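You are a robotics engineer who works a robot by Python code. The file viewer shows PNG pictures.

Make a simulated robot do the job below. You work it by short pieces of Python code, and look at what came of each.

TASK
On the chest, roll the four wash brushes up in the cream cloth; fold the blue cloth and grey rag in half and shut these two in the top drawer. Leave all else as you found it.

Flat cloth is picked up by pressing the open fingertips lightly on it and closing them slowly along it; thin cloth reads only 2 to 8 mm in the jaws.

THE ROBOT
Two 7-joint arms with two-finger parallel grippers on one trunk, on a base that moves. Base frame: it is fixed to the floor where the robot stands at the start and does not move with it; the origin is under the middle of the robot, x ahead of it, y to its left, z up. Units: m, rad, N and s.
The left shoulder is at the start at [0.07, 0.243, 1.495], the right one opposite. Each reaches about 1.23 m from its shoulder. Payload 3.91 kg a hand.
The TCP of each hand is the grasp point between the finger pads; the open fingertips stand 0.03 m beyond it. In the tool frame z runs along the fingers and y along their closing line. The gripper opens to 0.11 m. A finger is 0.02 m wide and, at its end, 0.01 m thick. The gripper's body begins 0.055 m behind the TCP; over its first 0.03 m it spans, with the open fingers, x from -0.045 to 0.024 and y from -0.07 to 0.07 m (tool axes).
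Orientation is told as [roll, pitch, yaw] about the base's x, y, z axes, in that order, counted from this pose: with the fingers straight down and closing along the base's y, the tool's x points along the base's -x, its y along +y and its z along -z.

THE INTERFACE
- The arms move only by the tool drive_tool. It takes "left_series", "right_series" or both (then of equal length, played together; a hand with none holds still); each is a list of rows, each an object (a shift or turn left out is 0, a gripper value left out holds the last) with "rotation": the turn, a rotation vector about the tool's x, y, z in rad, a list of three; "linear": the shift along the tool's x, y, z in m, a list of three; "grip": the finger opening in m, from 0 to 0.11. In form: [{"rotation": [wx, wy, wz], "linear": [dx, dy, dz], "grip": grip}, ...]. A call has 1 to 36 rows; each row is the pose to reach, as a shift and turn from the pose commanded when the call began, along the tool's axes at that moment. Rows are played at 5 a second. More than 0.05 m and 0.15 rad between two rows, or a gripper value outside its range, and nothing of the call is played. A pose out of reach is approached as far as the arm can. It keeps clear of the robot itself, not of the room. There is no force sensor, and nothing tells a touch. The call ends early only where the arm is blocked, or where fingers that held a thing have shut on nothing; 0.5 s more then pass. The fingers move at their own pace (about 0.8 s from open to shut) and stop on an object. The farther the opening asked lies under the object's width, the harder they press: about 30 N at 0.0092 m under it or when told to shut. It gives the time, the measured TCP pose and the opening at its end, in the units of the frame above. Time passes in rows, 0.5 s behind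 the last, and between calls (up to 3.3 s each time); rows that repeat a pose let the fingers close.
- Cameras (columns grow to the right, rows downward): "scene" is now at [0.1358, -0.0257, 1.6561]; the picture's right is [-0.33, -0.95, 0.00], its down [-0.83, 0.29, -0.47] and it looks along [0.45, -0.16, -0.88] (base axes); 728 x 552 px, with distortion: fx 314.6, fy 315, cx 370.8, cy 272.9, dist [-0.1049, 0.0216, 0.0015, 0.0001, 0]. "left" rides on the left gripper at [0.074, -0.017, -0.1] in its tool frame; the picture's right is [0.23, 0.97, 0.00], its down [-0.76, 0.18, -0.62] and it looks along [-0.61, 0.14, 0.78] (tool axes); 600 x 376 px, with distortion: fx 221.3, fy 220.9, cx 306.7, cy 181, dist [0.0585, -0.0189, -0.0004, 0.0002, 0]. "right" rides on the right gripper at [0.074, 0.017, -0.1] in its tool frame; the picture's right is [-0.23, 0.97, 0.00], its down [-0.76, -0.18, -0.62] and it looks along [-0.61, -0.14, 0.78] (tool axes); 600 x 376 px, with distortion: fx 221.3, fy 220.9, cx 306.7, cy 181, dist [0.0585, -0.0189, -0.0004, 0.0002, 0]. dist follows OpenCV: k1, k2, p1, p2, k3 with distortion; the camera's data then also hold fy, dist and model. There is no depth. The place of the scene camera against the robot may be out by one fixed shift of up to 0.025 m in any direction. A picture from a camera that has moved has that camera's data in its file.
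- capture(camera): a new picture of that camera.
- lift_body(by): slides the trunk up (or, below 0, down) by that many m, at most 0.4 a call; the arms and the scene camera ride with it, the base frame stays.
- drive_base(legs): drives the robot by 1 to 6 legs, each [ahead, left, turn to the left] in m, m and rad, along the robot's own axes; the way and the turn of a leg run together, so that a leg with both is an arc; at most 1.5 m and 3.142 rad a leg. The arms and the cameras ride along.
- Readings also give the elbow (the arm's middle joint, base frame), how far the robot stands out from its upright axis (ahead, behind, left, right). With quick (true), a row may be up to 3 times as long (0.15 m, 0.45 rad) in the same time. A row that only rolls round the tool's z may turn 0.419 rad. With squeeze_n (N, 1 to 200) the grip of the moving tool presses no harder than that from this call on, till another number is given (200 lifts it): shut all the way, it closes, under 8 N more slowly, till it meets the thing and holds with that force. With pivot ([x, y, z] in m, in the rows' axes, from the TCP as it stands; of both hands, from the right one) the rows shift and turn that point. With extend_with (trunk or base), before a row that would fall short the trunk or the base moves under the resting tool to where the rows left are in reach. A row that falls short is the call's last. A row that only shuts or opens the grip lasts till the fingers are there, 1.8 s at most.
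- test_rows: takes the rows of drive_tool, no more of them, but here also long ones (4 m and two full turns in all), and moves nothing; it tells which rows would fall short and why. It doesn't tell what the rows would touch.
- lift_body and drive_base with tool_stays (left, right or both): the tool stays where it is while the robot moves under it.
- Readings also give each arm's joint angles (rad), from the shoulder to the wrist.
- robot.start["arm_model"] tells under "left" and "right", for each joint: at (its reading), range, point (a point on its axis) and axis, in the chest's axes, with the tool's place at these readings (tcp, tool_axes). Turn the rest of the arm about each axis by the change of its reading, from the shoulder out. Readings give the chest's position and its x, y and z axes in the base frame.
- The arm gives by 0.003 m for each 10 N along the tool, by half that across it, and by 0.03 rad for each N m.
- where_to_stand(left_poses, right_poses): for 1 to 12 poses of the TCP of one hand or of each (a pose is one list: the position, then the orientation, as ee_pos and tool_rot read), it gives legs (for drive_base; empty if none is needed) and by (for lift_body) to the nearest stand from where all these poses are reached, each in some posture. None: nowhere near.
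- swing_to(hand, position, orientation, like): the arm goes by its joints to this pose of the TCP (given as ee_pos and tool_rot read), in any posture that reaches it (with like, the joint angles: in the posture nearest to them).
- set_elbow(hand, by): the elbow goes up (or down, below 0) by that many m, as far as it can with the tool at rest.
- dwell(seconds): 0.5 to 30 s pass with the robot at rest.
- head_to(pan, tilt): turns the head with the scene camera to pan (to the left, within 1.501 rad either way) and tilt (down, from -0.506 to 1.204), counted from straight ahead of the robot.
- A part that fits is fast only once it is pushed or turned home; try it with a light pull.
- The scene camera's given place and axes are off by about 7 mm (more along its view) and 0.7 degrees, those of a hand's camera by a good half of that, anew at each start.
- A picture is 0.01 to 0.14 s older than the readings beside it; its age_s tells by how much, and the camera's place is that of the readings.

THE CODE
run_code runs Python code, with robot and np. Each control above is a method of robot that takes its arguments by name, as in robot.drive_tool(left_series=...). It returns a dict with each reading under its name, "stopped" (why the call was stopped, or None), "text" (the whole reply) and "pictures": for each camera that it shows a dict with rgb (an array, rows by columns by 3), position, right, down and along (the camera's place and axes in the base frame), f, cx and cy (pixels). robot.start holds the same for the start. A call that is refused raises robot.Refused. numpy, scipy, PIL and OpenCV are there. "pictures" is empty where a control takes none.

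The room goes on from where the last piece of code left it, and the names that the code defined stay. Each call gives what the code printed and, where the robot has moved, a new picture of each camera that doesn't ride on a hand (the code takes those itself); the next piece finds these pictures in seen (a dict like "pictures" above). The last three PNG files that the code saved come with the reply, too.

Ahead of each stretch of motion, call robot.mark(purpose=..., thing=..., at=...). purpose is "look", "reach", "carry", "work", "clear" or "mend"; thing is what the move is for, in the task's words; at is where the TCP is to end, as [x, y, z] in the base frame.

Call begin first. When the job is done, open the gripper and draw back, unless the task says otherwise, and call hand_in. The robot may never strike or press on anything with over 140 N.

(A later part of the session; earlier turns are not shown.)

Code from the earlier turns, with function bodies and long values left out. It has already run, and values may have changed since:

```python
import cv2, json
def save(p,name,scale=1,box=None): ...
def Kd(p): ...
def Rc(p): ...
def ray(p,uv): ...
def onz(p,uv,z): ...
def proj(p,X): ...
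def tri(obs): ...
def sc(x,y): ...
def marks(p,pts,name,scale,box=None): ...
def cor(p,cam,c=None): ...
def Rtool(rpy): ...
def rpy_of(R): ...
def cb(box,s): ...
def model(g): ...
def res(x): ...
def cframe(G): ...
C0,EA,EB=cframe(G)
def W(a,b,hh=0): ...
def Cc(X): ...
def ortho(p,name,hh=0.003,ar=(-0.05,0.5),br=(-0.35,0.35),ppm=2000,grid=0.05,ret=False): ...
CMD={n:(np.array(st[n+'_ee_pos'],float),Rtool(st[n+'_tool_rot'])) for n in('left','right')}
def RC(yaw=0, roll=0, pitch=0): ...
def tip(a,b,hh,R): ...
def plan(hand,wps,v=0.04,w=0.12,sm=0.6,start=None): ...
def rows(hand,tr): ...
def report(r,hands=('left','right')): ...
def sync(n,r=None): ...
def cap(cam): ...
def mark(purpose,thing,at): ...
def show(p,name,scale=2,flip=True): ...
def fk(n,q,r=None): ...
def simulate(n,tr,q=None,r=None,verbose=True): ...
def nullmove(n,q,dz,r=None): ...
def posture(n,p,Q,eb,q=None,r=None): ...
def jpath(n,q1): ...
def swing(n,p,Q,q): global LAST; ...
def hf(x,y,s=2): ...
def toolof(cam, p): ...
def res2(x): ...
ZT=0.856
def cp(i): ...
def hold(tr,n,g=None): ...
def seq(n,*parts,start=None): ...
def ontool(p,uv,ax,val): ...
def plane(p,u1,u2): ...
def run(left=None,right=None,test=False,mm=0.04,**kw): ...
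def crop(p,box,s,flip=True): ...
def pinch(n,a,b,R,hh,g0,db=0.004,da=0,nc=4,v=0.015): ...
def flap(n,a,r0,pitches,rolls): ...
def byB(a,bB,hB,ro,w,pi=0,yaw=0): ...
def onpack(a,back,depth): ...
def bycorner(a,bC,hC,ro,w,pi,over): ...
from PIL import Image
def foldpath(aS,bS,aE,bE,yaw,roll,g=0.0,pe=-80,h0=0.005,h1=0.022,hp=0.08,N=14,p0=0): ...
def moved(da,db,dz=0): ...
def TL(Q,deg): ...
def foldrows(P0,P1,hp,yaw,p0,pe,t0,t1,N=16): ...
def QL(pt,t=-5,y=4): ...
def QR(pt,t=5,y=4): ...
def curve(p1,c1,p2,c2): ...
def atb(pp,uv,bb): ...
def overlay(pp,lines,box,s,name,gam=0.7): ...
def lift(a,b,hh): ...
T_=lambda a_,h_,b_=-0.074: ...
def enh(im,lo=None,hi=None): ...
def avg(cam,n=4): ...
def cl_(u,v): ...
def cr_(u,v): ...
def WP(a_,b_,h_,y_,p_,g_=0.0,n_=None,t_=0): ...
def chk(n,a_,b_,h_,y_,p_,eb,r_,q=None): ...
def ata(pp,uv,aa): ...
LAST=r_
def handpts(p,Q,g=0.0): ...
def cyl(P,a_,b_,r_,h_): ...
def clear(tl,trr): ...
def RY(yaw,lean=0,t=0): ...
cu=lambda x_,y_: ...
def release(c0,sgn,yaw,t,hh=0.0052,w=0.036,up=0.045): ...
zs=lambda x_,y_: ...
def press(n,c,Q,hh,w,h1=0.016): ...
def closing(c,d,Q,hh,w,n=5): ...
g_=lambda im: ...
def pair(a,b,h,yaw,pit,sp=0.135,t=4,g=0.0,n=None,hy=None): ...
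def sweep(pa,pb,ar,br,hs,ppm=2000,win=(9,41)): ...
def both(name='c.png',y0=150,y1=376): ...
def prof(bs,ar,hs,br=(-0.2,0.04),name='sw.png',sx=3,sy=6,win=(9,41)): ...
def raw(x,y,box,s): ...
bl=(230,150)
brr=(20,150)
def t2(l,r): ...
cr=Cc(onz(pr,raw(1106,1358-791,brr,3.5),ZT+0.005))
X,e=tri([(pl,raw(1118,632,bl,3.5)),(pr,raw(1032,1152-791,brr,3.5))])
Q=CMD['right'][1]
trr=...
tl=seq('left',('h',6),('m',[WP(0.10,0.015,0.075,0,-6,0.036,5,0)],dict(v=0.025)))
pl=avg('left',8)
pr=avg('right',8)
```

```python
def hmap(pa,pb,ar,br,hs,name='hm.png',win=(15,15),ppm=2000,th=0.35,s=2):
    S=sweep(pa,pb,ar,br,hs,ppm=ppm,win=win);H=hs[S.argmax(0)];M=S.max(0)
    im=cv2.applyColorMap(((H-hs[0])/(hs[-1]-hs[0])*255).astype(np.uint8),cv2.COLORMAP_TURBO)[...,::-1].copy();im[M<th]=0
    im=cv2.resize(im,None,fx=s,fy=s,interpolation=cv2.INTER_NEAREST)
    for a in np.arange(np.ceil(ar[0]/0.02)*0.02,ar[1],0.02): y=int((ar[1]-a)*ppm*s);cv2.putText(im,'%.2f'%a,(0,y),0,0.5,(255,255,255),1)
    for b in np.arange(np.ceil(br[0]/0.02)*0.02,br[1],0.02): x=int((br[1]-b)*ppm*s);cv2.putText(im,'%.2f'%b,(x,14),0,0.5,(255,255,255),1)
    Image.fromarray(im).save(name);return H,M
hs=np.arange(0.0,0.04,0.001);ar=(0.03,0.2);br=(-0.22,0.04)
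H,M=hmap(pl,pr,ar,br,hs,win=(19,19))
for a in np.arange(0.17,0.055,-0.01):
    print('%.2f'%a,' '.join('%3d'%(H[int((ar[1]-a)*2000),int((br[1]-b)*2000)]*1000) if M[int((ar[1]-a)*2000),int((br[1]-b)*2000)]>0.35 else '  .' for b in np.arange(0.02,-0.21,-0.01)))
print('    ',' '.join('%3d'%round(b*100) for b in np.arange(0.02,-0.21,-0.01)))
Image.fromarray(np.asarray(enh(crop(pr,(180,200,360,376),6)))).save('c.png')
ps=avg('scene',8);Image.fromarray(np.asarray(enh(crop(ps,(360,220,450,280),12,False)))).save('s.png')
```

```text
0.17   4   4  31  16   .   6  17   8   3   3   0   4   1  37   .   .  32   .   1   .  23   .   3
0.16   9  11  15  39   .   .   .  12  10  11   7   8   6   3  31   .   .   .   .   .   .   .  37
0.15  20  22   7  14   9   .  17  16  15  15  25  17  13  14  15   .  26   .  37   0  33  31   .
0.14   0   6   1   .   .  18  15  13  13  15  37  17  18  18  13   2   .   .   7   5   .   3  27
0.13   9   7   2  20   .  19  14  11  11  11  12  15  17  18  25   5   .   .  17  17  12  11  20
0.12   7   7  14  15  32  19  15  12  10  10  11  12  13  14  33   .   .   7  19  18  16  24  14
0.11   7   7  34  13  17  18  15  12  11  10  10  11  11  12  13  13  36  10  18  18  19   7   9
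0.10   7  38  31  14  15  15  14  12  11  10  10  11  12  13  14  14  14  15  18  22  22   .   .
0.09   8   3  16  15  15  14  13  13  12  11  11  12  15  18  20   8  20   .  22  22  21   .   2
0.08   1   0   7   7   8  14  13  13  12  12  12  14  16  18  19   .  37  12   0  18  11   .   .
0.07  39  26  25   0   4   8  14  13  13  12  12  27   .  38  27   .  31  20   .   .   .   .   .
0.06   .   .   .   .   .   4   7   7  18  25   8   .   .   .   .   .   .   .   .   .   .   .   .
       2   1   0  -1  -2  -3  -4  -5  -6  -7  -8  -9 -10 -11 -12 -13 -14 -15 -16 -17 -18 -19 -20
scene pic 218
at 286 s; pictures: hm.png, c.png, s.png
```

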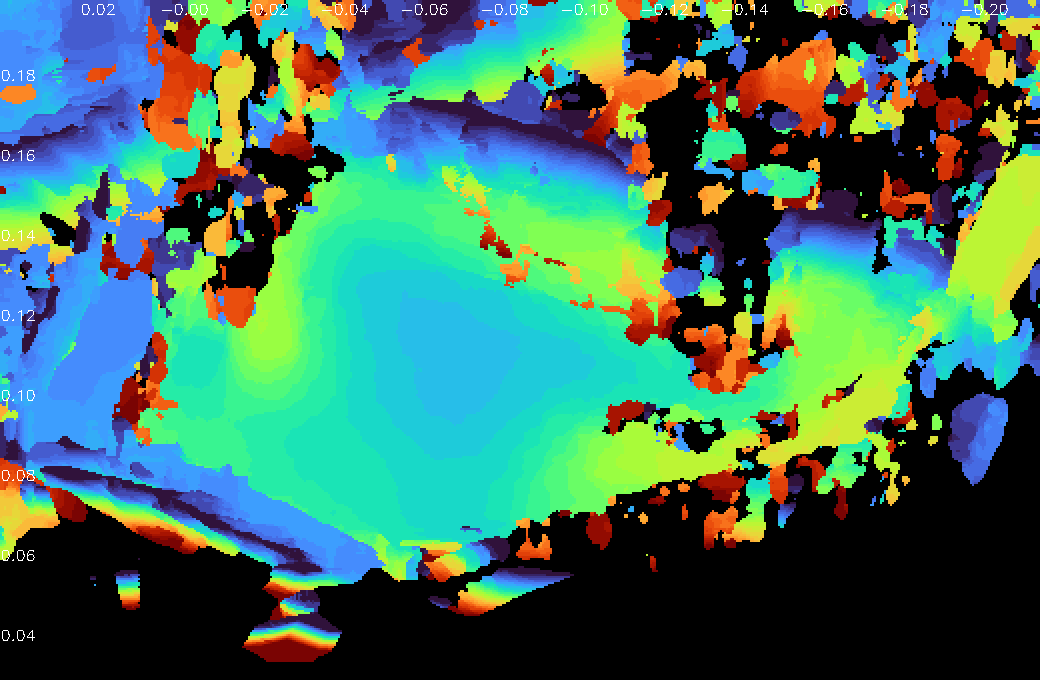

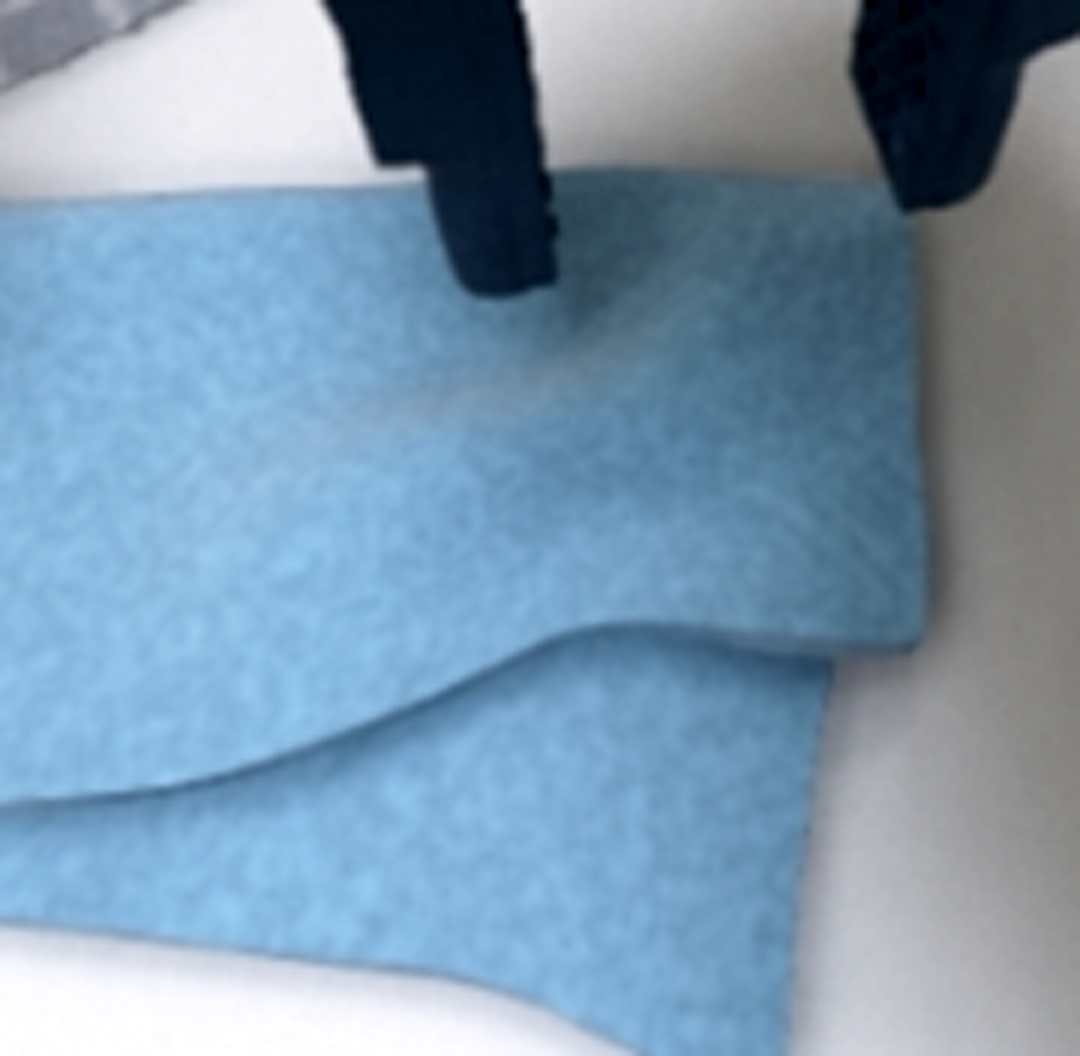

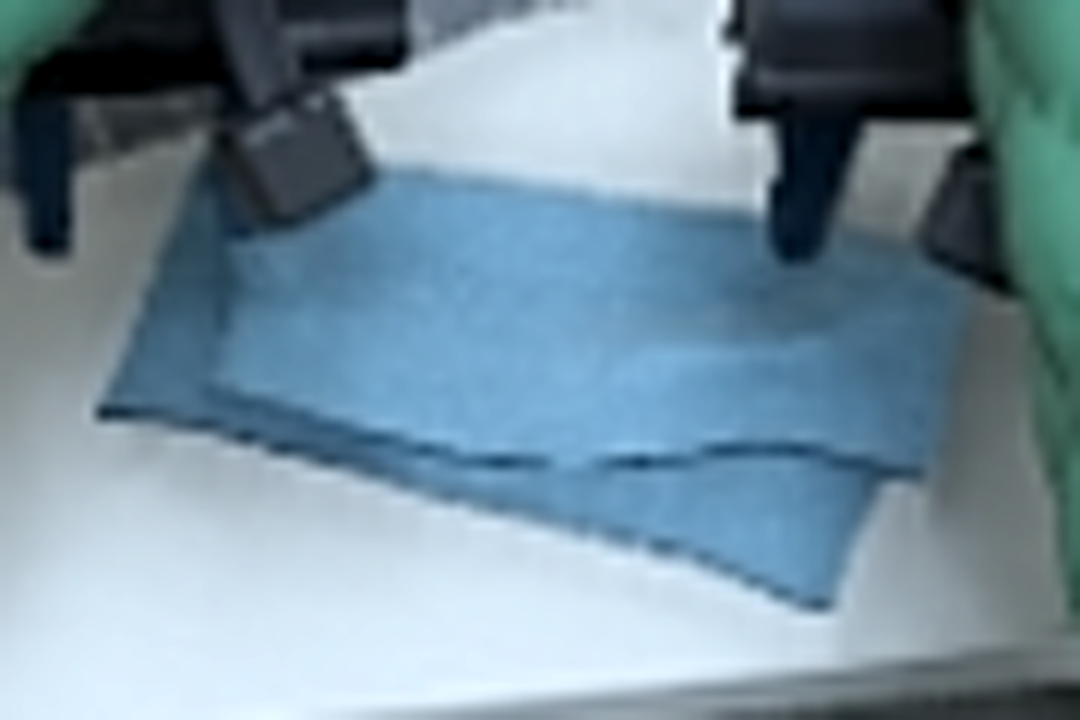

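```python
O=np.array([0.012,-0.148]);ya=np.radians(-23);ee=np.array([-np.sin(ya),np.cos(ya)]);nn=np.array([np.cos(ya),np.sin(ya)])
def EN(e,n): return O+ee*e+nn*n
Qr=RY(67,0,0)
c=EN(0.015,0.053)
trr=seq('right',('m',[(tip(*c,0.045,Qr),Qr,0.040)],dict(v=0.03,w=0.14)))
print(len(trr));o=simulate('right',trr)
Ql=RY(-23,0,-42);c=EN(0.075,0.004)
tl=seq('left',('m',[(tip(*c,0.04,Ql),Ql,0.0)],dict(v=0.03,w=0.14)))
print(len(tl));o=simulate('left',tl);clear(tl,trr)
```

```text
11
right sim end q [ 0.1   0.41 -0.15  1.88  0.44 -1.88 -0.72] elbow [-0.377 -0.352  0.145] min b -0.352 min h 0.104 max err 0.0 margin [1.21 0.51 2.41 0.55 2.42 0.12 2.28]
8
left sim end q [ 0.47 -0.02 -0.79  1.37  1.03 -1.54  0.24] elbow [-0.315  0.328  0.169] min b 0.328 min h 0.169 max err 0.0001 margin [1.62 0.38 1.63 0.99 1.83 0.31 2.25]
{'glass': np.float64(0.167), 'bottle': np.float64(0.223), 'hands': np.float64(0.015)}
at 286 s; pictures: none, as the robot has not moved
```

```python
c=EN(0.015,0.053);pR=tip(*c,0.05,Qr)
q1,err=posture('right',pR,Qr,-0.19,q=np.array(LAST['right_joint angles'])+np.array([0,0,0,0,0,0,-1.25]));print(q1.round(2),err,np.array(LAST['right_joint angles']));jpath('right',q1)
for t in(-42,-48):
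  for e0 in(0.062,0.07):
    Ql=RY(-23,0,t);cl=EN(e0-0.007,0.004)
    print(t,e0);clear([(tip(*cl,0.010,Ql),Ql,0.0)],[(tip(*EN(0.025,0.031),0.012,Qr),Qr,0.0),(tip(*EN(0.015,0.053),0.009,Qr),Qr,0.036),(tip(*EN(0.025,0.02),0.012,Qr),Qr,0.03)])
print(Ql[:,2]@EB,Ql[:,2]@EA)
```

```text
[ 0.09  0.08  0.12  1.88  0.07 -1.98 -1.09] 0.0011529473104371227 [ 0.054  0.073  0.154  1.984  0.08  -1.885  0.145]
  tip [ 0.07  -0.167  0.08 ] elb [-0.425 -0.193  0.102]
  tip [ 0.07  -0.164  0.073] elb [-0.421 -0.193  0.102]
  tip [ 0.069 -0.162  0.067] elb [-0.417 -0.193  0.103]
  tip [ 0.069 -0.159  0.061] elb [-0.413 -0.192  0.103]
  tip [ 0.068 -0.157  0.055] elb [-0.409 -0.192  0.104]
  tip [ 0.067 -0.155  0.049] elb [-0.405 -0.191  0.105]
-42 0.062
{'glass': np.float64(0.169), 'bottle': np.float64(0.247), 'hands': np.float64(0.012)}
-42 0.07
{'glass': np.float64(0.169), 'bottle': np.float64(0.24), 'hands': np.float64(0.017)}
-48 0.062
{'glass': np.float64(0.169), 'bottle': np.float64(0.241), 'hands': np.float64(0.015)}
-48 0.07
{'glass': np.float64(0.169), 'bottle': np.float64(0.234), 'hands': np.float64(0.022)}
-0.684068418670008 -0.2903698162897466
at 286 s; pictures: none, as the robot has not moved
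```

```python
Qr6=RC(yaw=67,pitch=-6);c=EN(0.015,0.053);pR=tip(*c,0.045,Qr6)
q1,err=posture('right',pR,Qr6,-0.19,q=np.array(LAST['right_joint angles'])+np.array([0,0,0,0,0,0,-1.25]));print(q1.round(2),err)
mark('reach','blue cloth',pR);swing('right',pR,Qr6,q1)
Ql=RY(-23,0,-46);cl=EN(0.072,0.003)
tl=seq('left',('m',[(tip(*cl,0.036,Ql),Ql,0.0)],dict(v=0.03,w=0.14)))
clear(tl,[(pR,Qr6,0.036)])
mark('reach','blue cloth',tl[-1][0]);run(tl)
pl=avg('left',8);pr=avg('right',8)
show(pl,'l.png');show(pr,'r.png')
ortho(pr,'or.png',hh=0.010,ar=(-0.02,0.2),br=(-0.24,0.06),ppm=3000,grid=0.02)
```

```text
[ 0.05  0.07  0.12  1.92  0.06 -1.87 -1.09] 2.3100093887944668e-07
right t 288.5 tip [ 0.0664 -0.1549  0.0453] err mm [-0.3  0.   0.3] rot [ 0.    -0.002  0.005] w 0.036 q [0.037, 0.089, 0.112, 1.941, 0.08, -1.873, -1.075] elb [-0.44 -0.2   0.1 ]
{'glass': np.float64(0.184), 'bottle': np.float64(0.222), 'hands': np.float64(0.036)}
left t 290.5 tip [ 0.043  -0.083   0.0362] err mm [-0.  -0.1  0.3] rot [ 0.    -0.003  0.002] w 0.0 q [0.445, -0.024, -0.761, 1.367, 1.07, -1.536, 0.215] elb [-0.33  0.33  0.16]
left pic 219
right pic 220
at 291 s; pictures: scene, l.png, r.png, or.png
```

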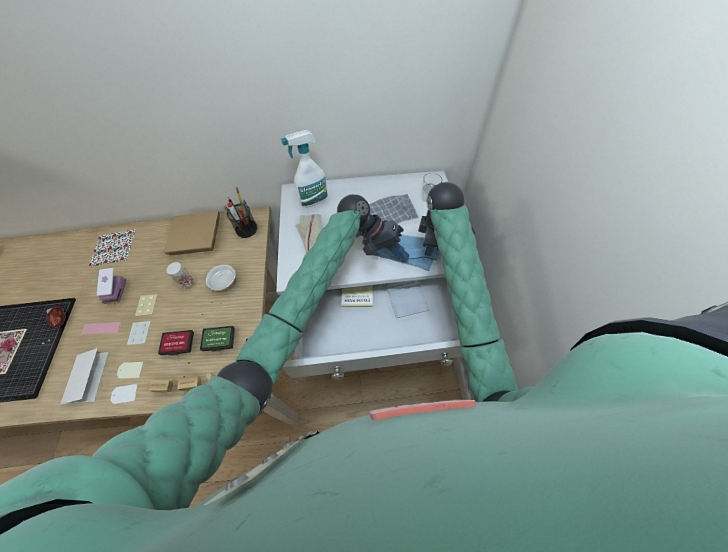

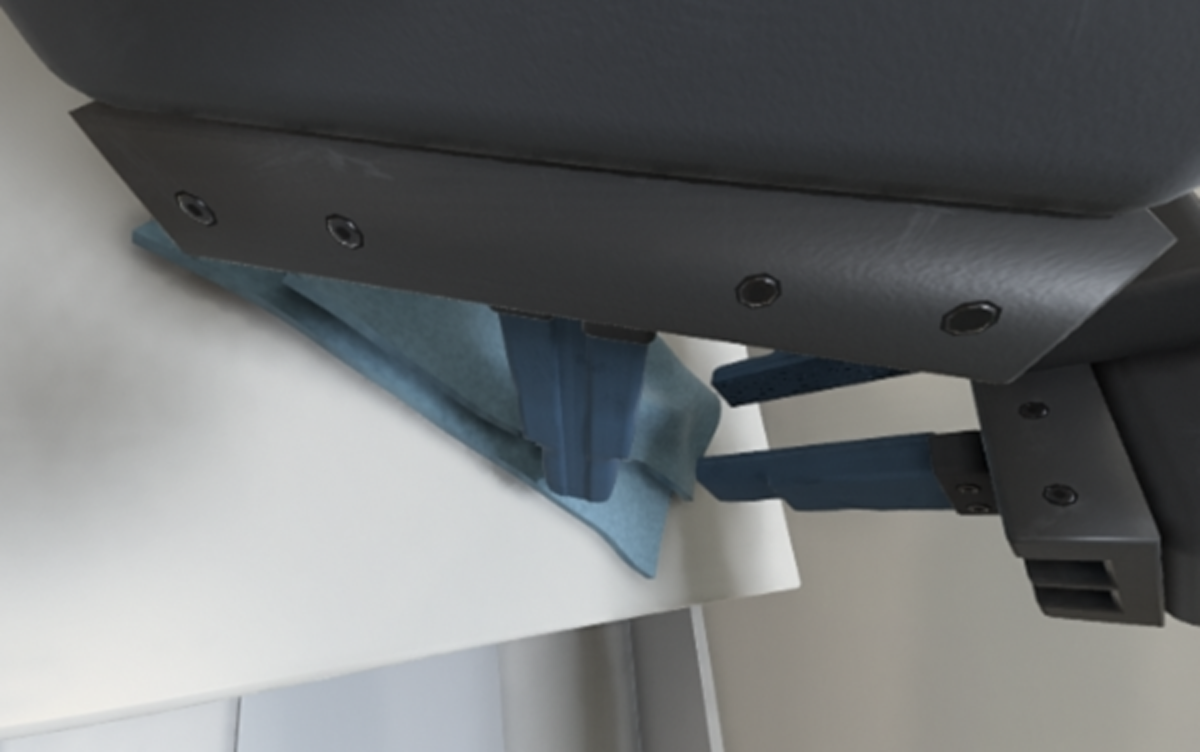

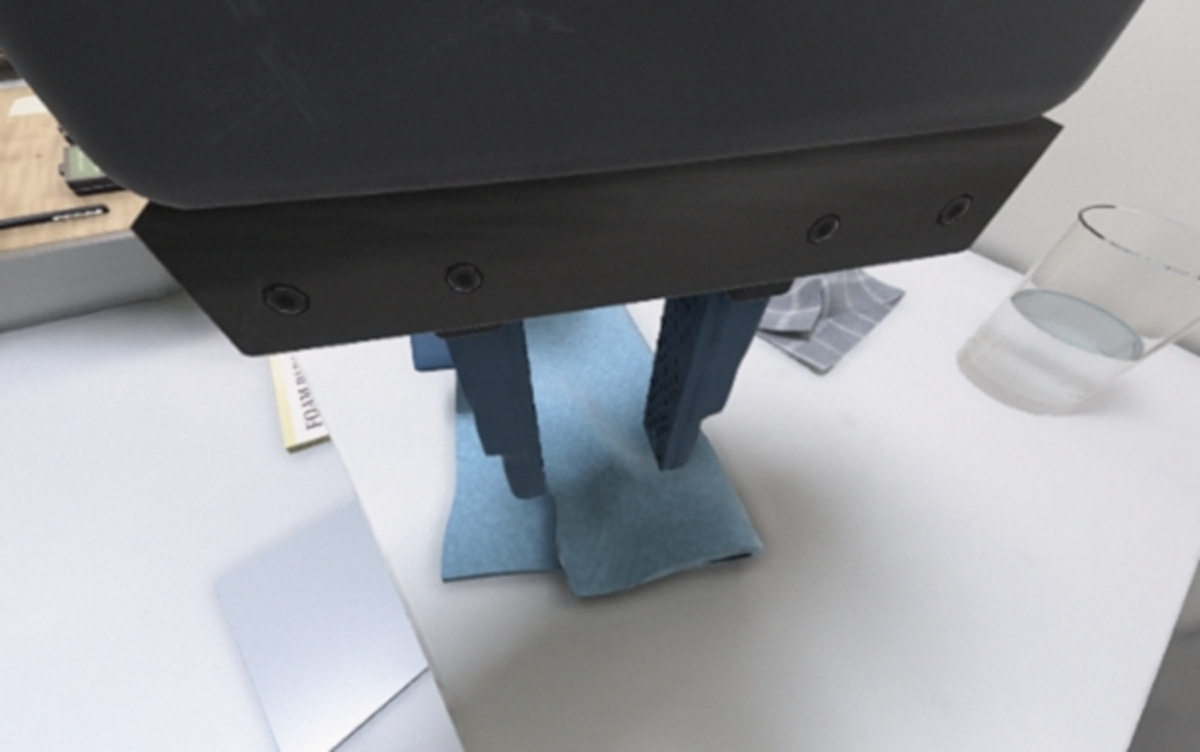

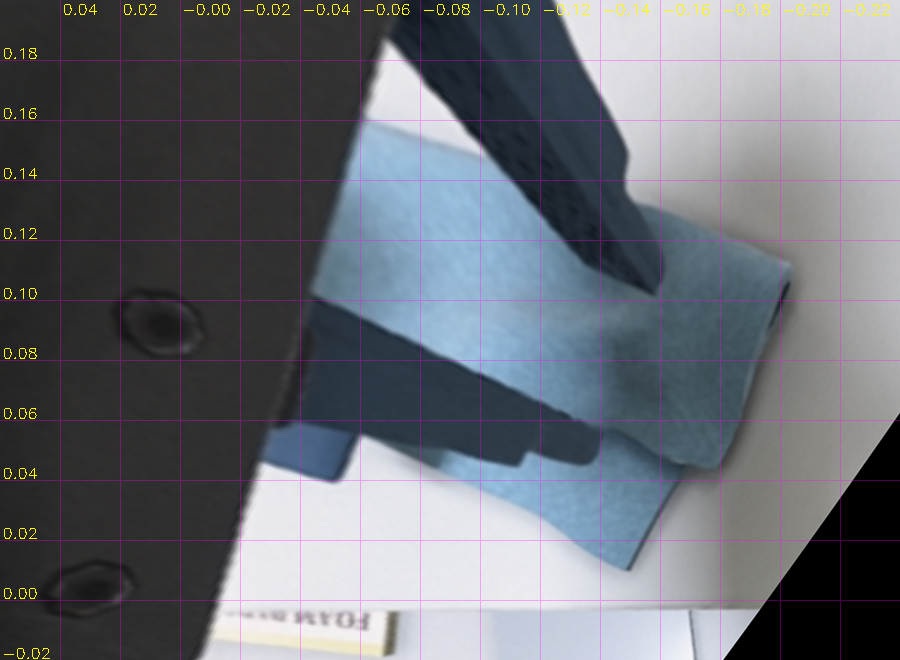

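```python
Qr=RY(67,0,1.0);c=EN(0.014,0.0525);w=0.038
trr=seq('right',('m',[(tip(*c,0.02,Qr),Qr,w,3),(tip(*c,0.0090,Qr),Qr,w,2)]))+closing(c,nn*0.0175,Qr,0.0090,w)
trr+=[trr[-1]]
cl=EN(0.057,0.003)
tl=seq('left',('m',[(tip(*EN(0.060,0.003),0.02,Ql),Ql,0.0,2),(tip(*cl,0.0100,Ql),Ql,0.0,2)]))
clear(tl,trr)
mark('reach','blue cloth',trr[-1][0]);run(tl,trr,mm=0.02)
pl=avg('left',8);pr=avg('right',8)
Image.fromarray(np.asarray(enh(crop(pl,(180,140,440,340),5)))).save('l.png');Image.fromarray(np.asarray(enh(crop(pr,(140,140,420,340),5)))).save('r.png')
ortho(pr,'or.png',hh=0.010,ar=(-0.02,0.2),br=(-0.24,0.06),ppm=3000,grid=0.02)
```

```text
{'glass': np.float64(0.15), 'bottle': np.float64(0.234), 'hands': np.float64(0.022)}
left t 293.2 tip [ 0.0374 -0.0964  0.0131] err mm [0.3 0.3 3.1] rot [-0.003 -0.004  0.002] w 0.0 q [0.433, -0.042, -0.775, 1.319, 1.056, -1.499, 0.183] elb [-0.33  0.32  0.16]
right t 293.2 tip [ 0.0818 -0.1624  0.0109] err mm [-0.1  0.1  1.9] rot [0.001 0.001 0.   ] w 0.0079 q [0.094, 0.096, 0.122, 1.799, 0.096, -1.915, -1.087] elb [-0.4  -0.2   0.11]
left pic 221
right pic 222
at 293 s; pictures: scene, l.png, r.png, or.png
```

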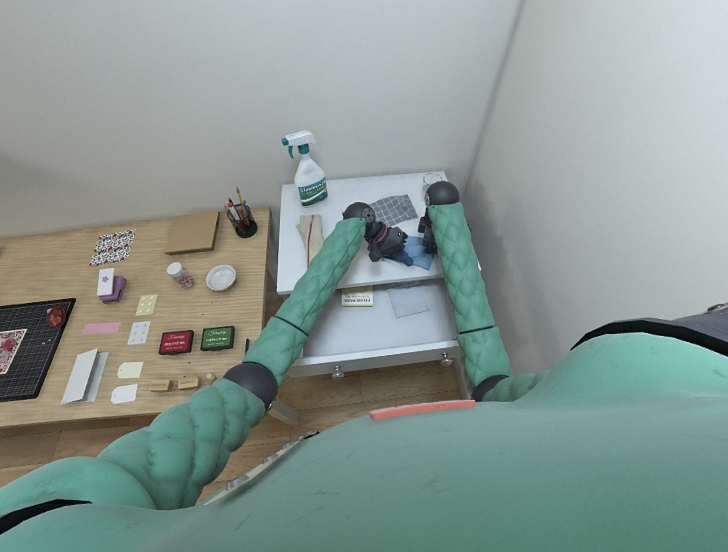

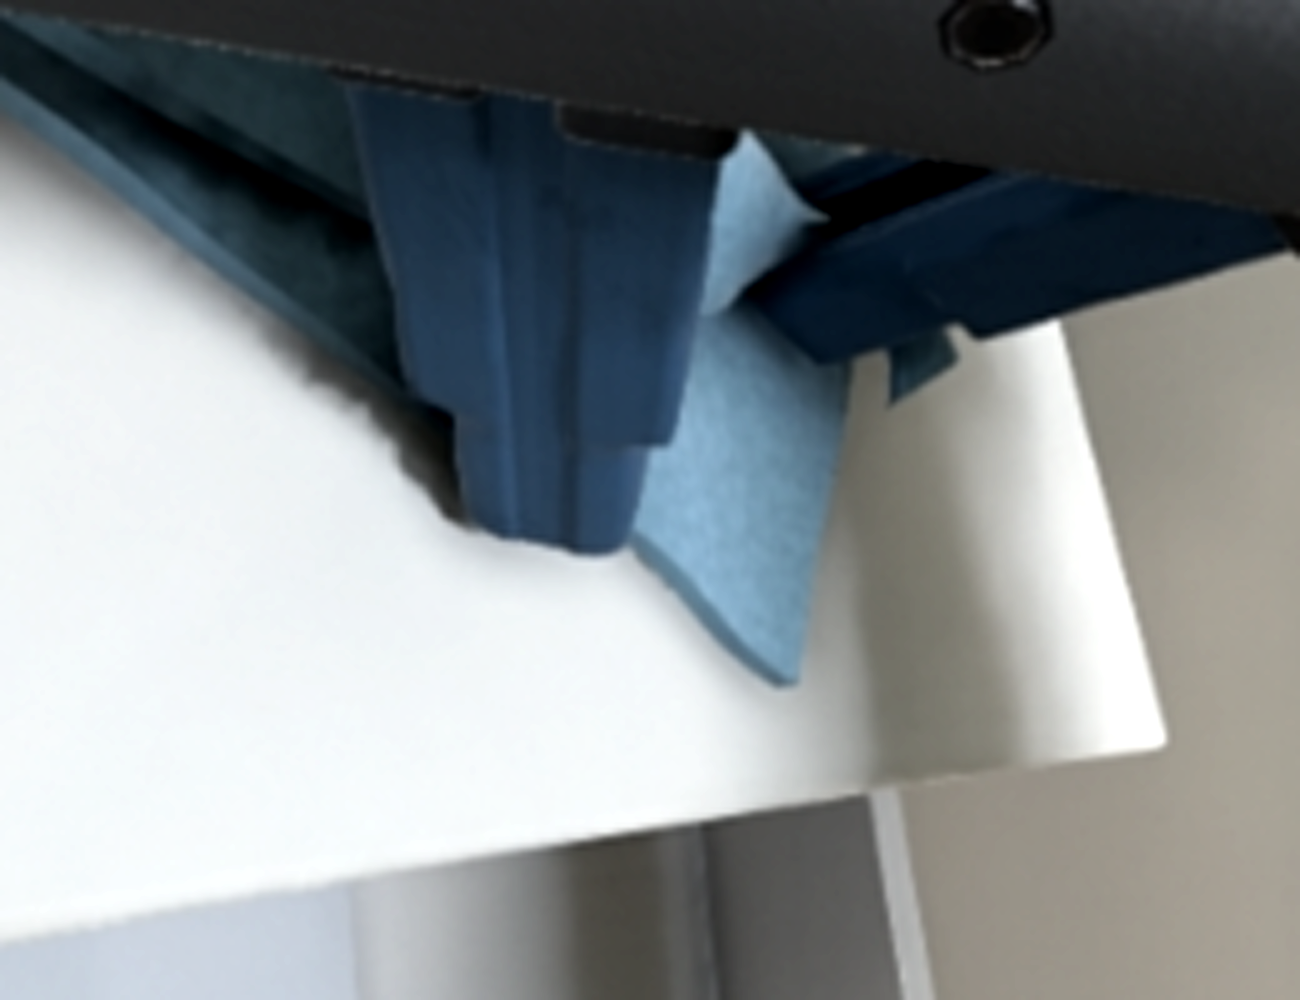

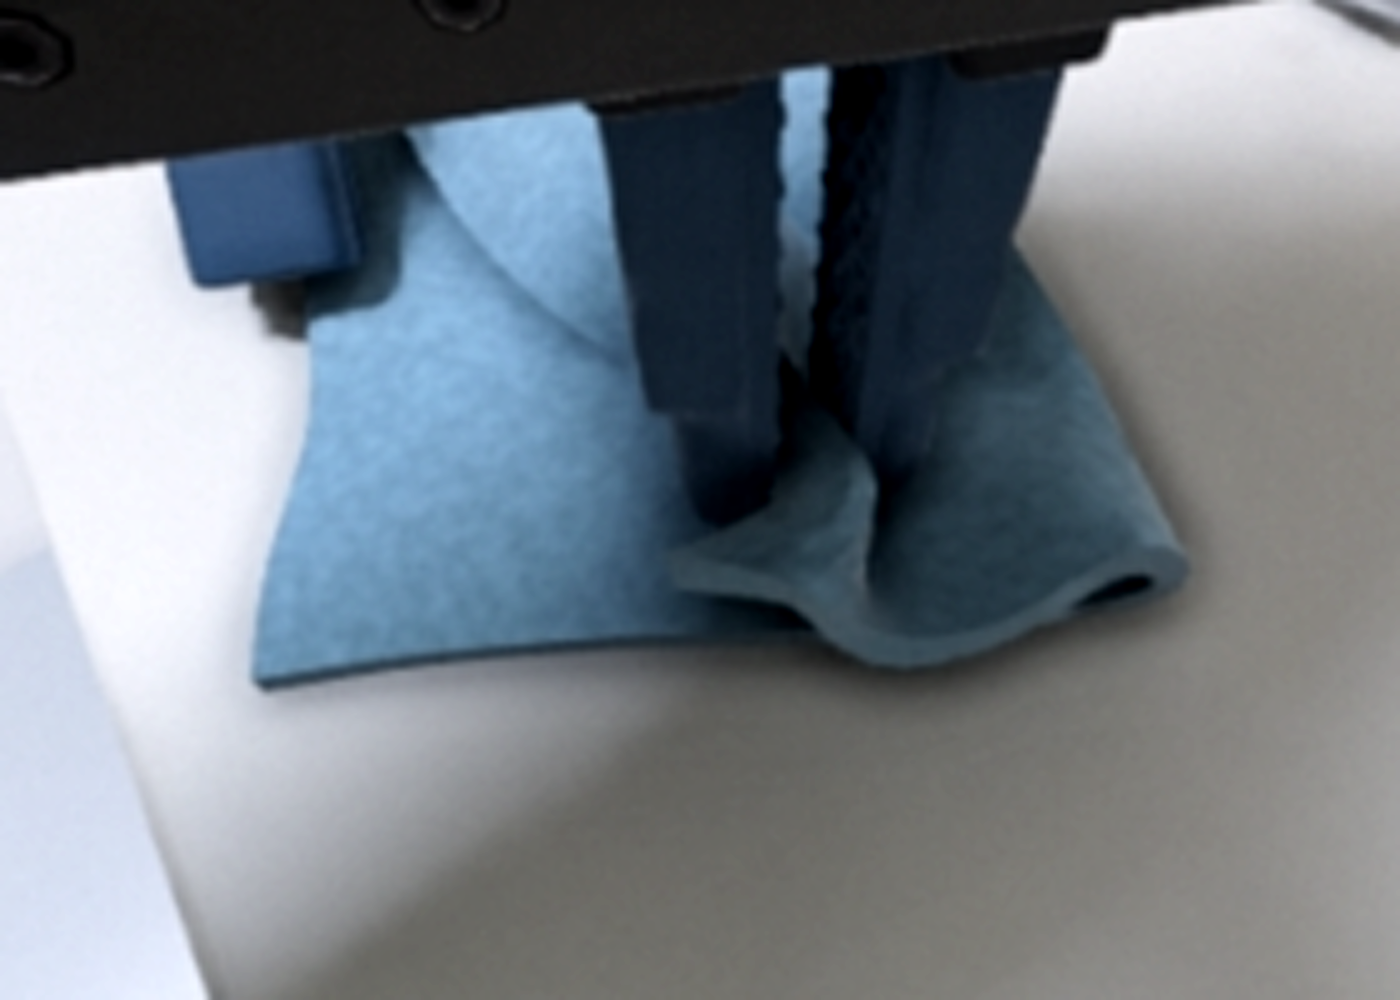

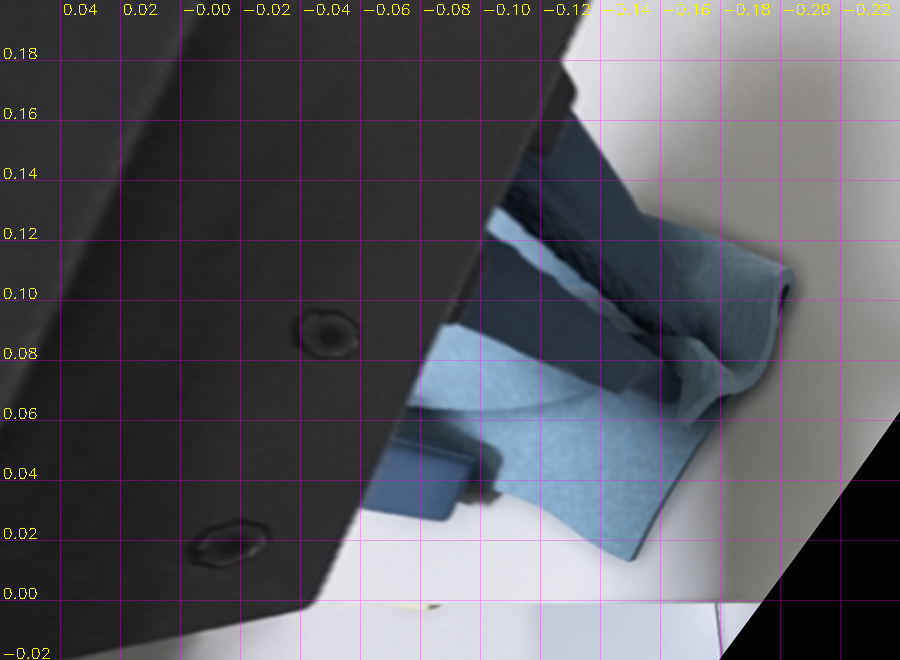

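```python
Qa=RY(67,0,-2);Qb=RY(67,0,-5)
trr=seq('right',('m',[(tip(*EN(0.015,0.066),0.022,Qa),Qa,0.0,2),(tip(*EN(0.021,0.032),0.021,Qb),Qb,0.0,4)]))
clear([(*CMD['left'],0.0)],trr)
mark('work','blue cloth',trr[-1][0]);run(None,trr,mm=0.02)
pl=avg('left',8);pr=avg('right',8)
Image.fromarray(np.asarray(enh(crop(pl,(180,140,440,340),5)))).save('l.png');Image.fromarray(np.asarray(enh(crop(pr,(160,140,440,340),5)))).save('r.png')
ortho(pr,'or.png',hh=0.010,ar=(-0.02,0.2),br=(-0.24,0.06),ppm=3000,grid=0.02)
```

```text
{'glass': np.float64(0.155), 'bottle': np.float64(0.242), 'hands': np.float64(0.012)}
right t 294.8 tip [ 0.0492 -0.141   0.0217] err mm [-0.4  0.2  0.7] rot [ 0.002 -0.     0.   ] w 0.0074 q [0.009, 0.079, 0.073, 1.925, 0.038, -1.857, -1.047] elb [-0.45 -0.2   0.1 ]
left pic 223
right pic 224
at 295 s; pictures: scene, l.png, r.png, or.png
```

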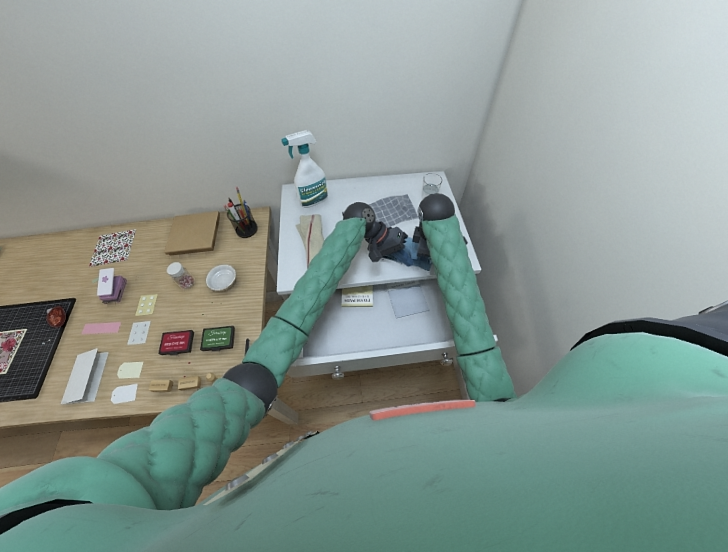

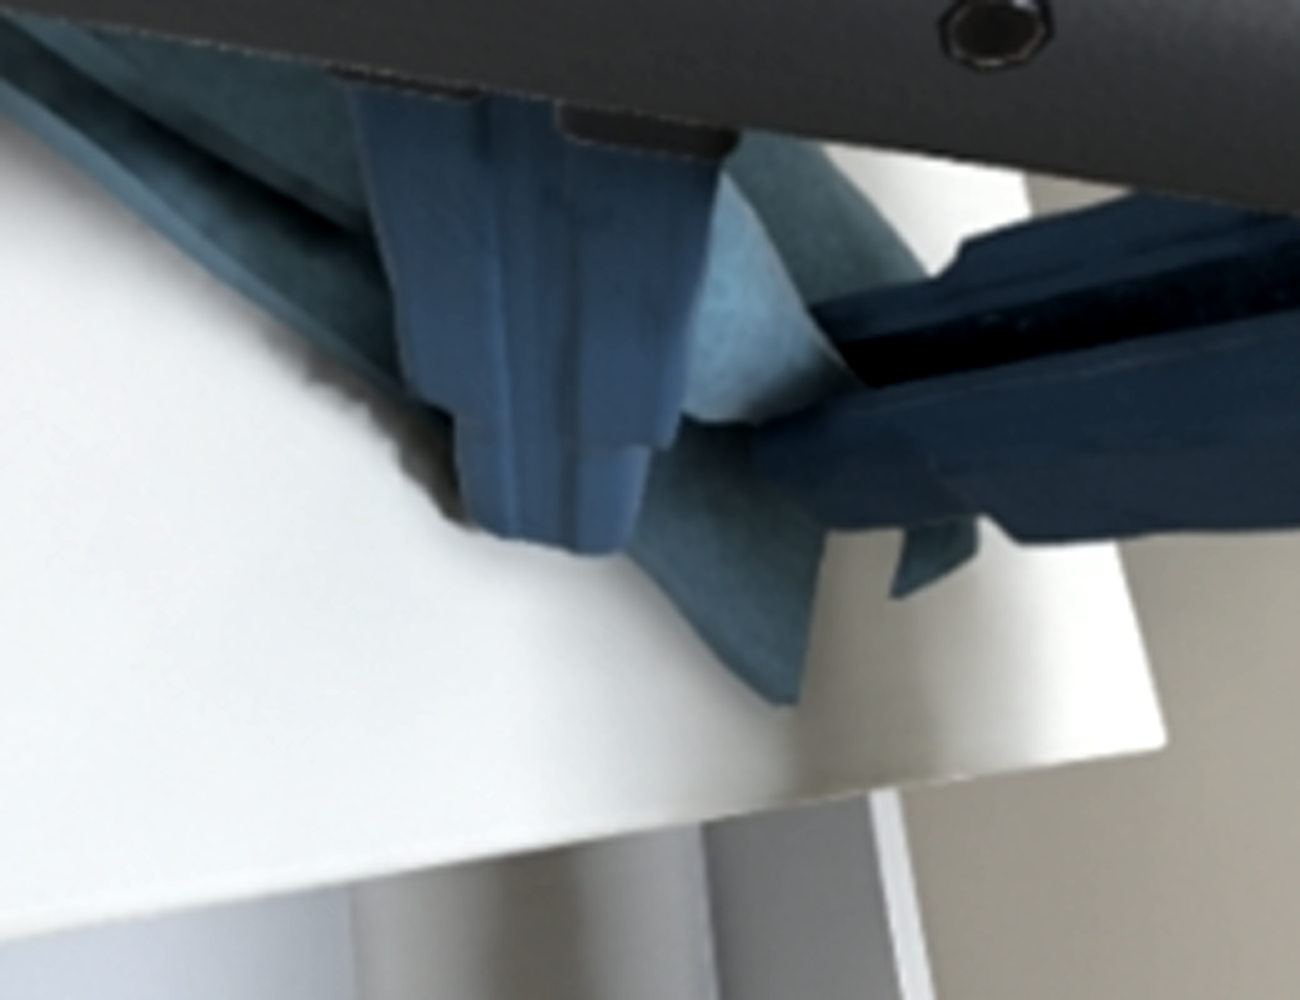

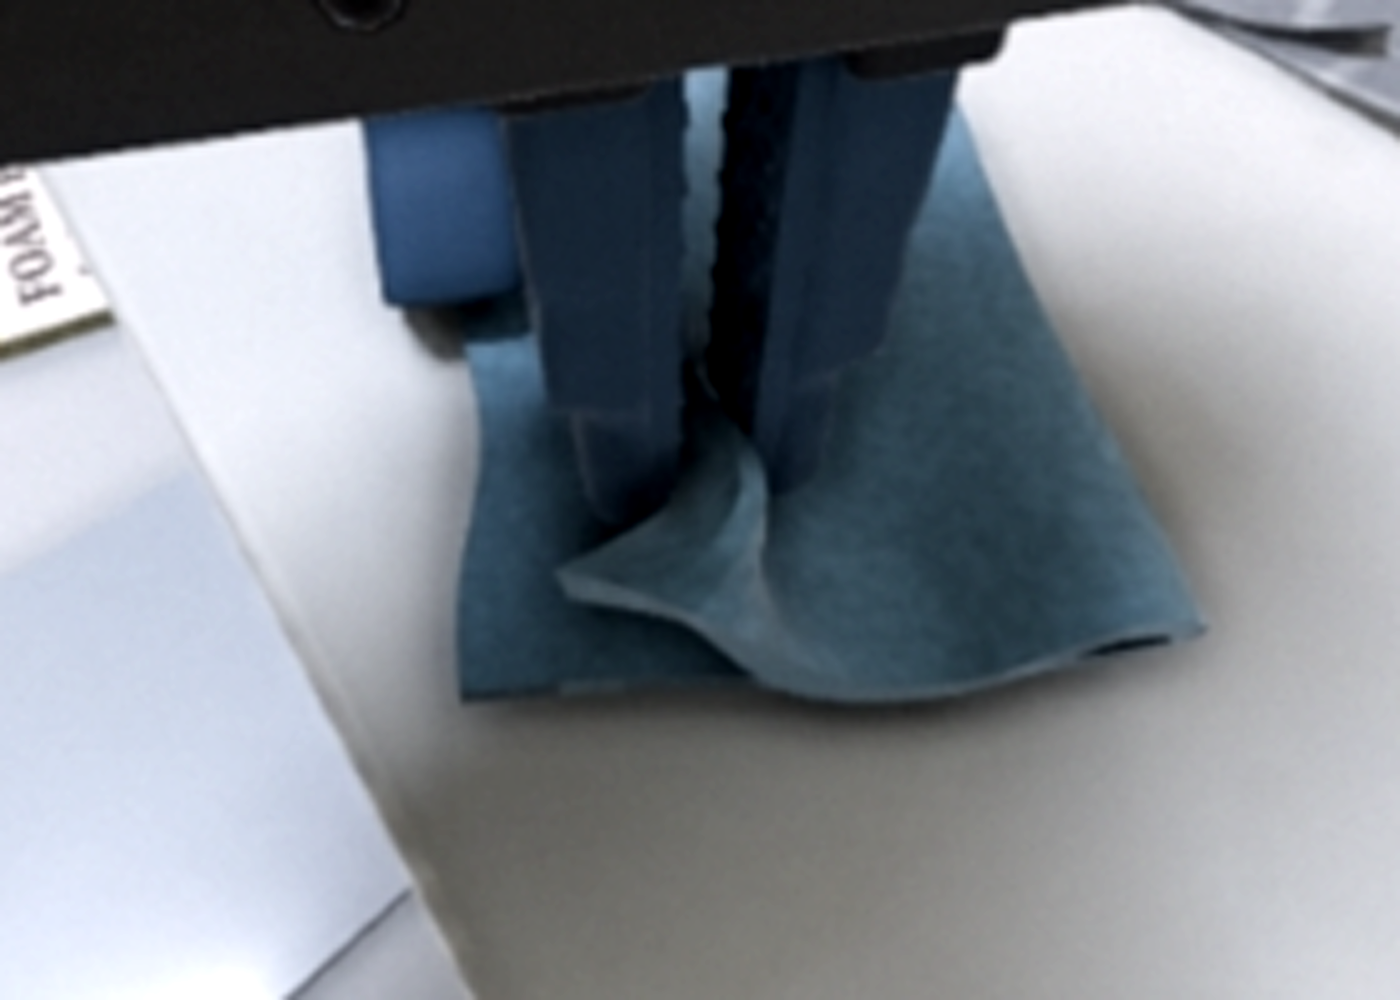

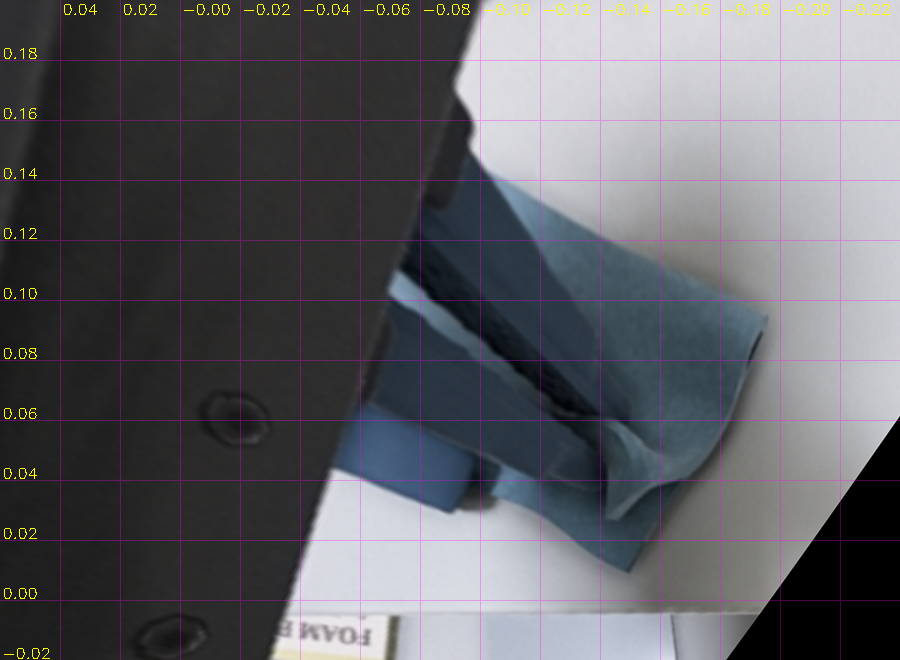

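```python
Qb=RY(67,0,-3)
trr=[(tip(*EN(0.021,0.033),0.017,Qb),Qb,0.0),(tip(*EN(0.021,0.034),0.0145,Qb),Qb,0.0)]
for w in(0.014,0.022,0.030,0.036): trr+=[(tip(*EN(0.021,0.034-(w-0.007)/2),0.0145,Qb),Qb,w)]
trr+=[trr[-1]]
Qc=RC(yaw=62,pitch=-8)
trr+=seq('right',('m',[(tip(*EN(0.021,0.020),0.04,Qc),Qc,0.036,2),(tip(0.06,-0.15,0.07,Qc),Qc,0.04,2)]),start=trr[-1])
Q2=RY(0,-6,-5)
tl=seq('left',('m',[(tip(*EN(0.060,0.002),0.028,Ql),Ql,0.0,2),(tip(0.12,0.03,0.075,Q2),Q2,0.046)],dict(v=0.025,w=0.11)))
print(len(tl),len(trr));clear(tl,trr)
mark('clear','blue cloth',trr[-1][0]);run(tl,trr,mm=0.02)
pl=avg('left',8);pr=avg('right',8)
ortho(pr,'or.png',hh=0.010,ar=(-0.02,0.36),br=(-0.26,0.12),ppm=2600,grid=0.02)
ortho(pl,'ol.png',hh=0.006,ar=(-0.02,0.36),br=(-0.26,0.12),ppm=2600,grid=0.02)
ps=avg('scene',8);Image.fromarray(np.asarray(enh(crop(ps,(340,180,460,280),10,False)))).save('s.png')
```

```text
11 12
{'glass': np.float64(0.193), 'bottle': np.float64(0.191), 'hands': np.float64(0.016)}
left t 297.7 tip [0.1195 0.0299 0.0757] err mm [-0.5  0.   0.7] rot [-0.002  0.    -0.002] w 0.0461 q [0.585, 0.063, -0.913, 1.531, 0.494, -1.693, 0.763] elb [-0.28  0.38  0.2 ]
right t 297.7 tip [ 0.0597 -0.1499  0.0708] err mm [-0.3 -0.   0.8] rot [0.005 0.002 0.005] w 0.0403 q [0.033, 0.054, 0.129, 2.0, 0.049, -1.897, -1.014] elb [-0.44 -0.18  0.1 ]
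left pic 225
right pic 226
scene pic 227
at 298 s; pictures: scene, or.png, ol.png, s.png
```

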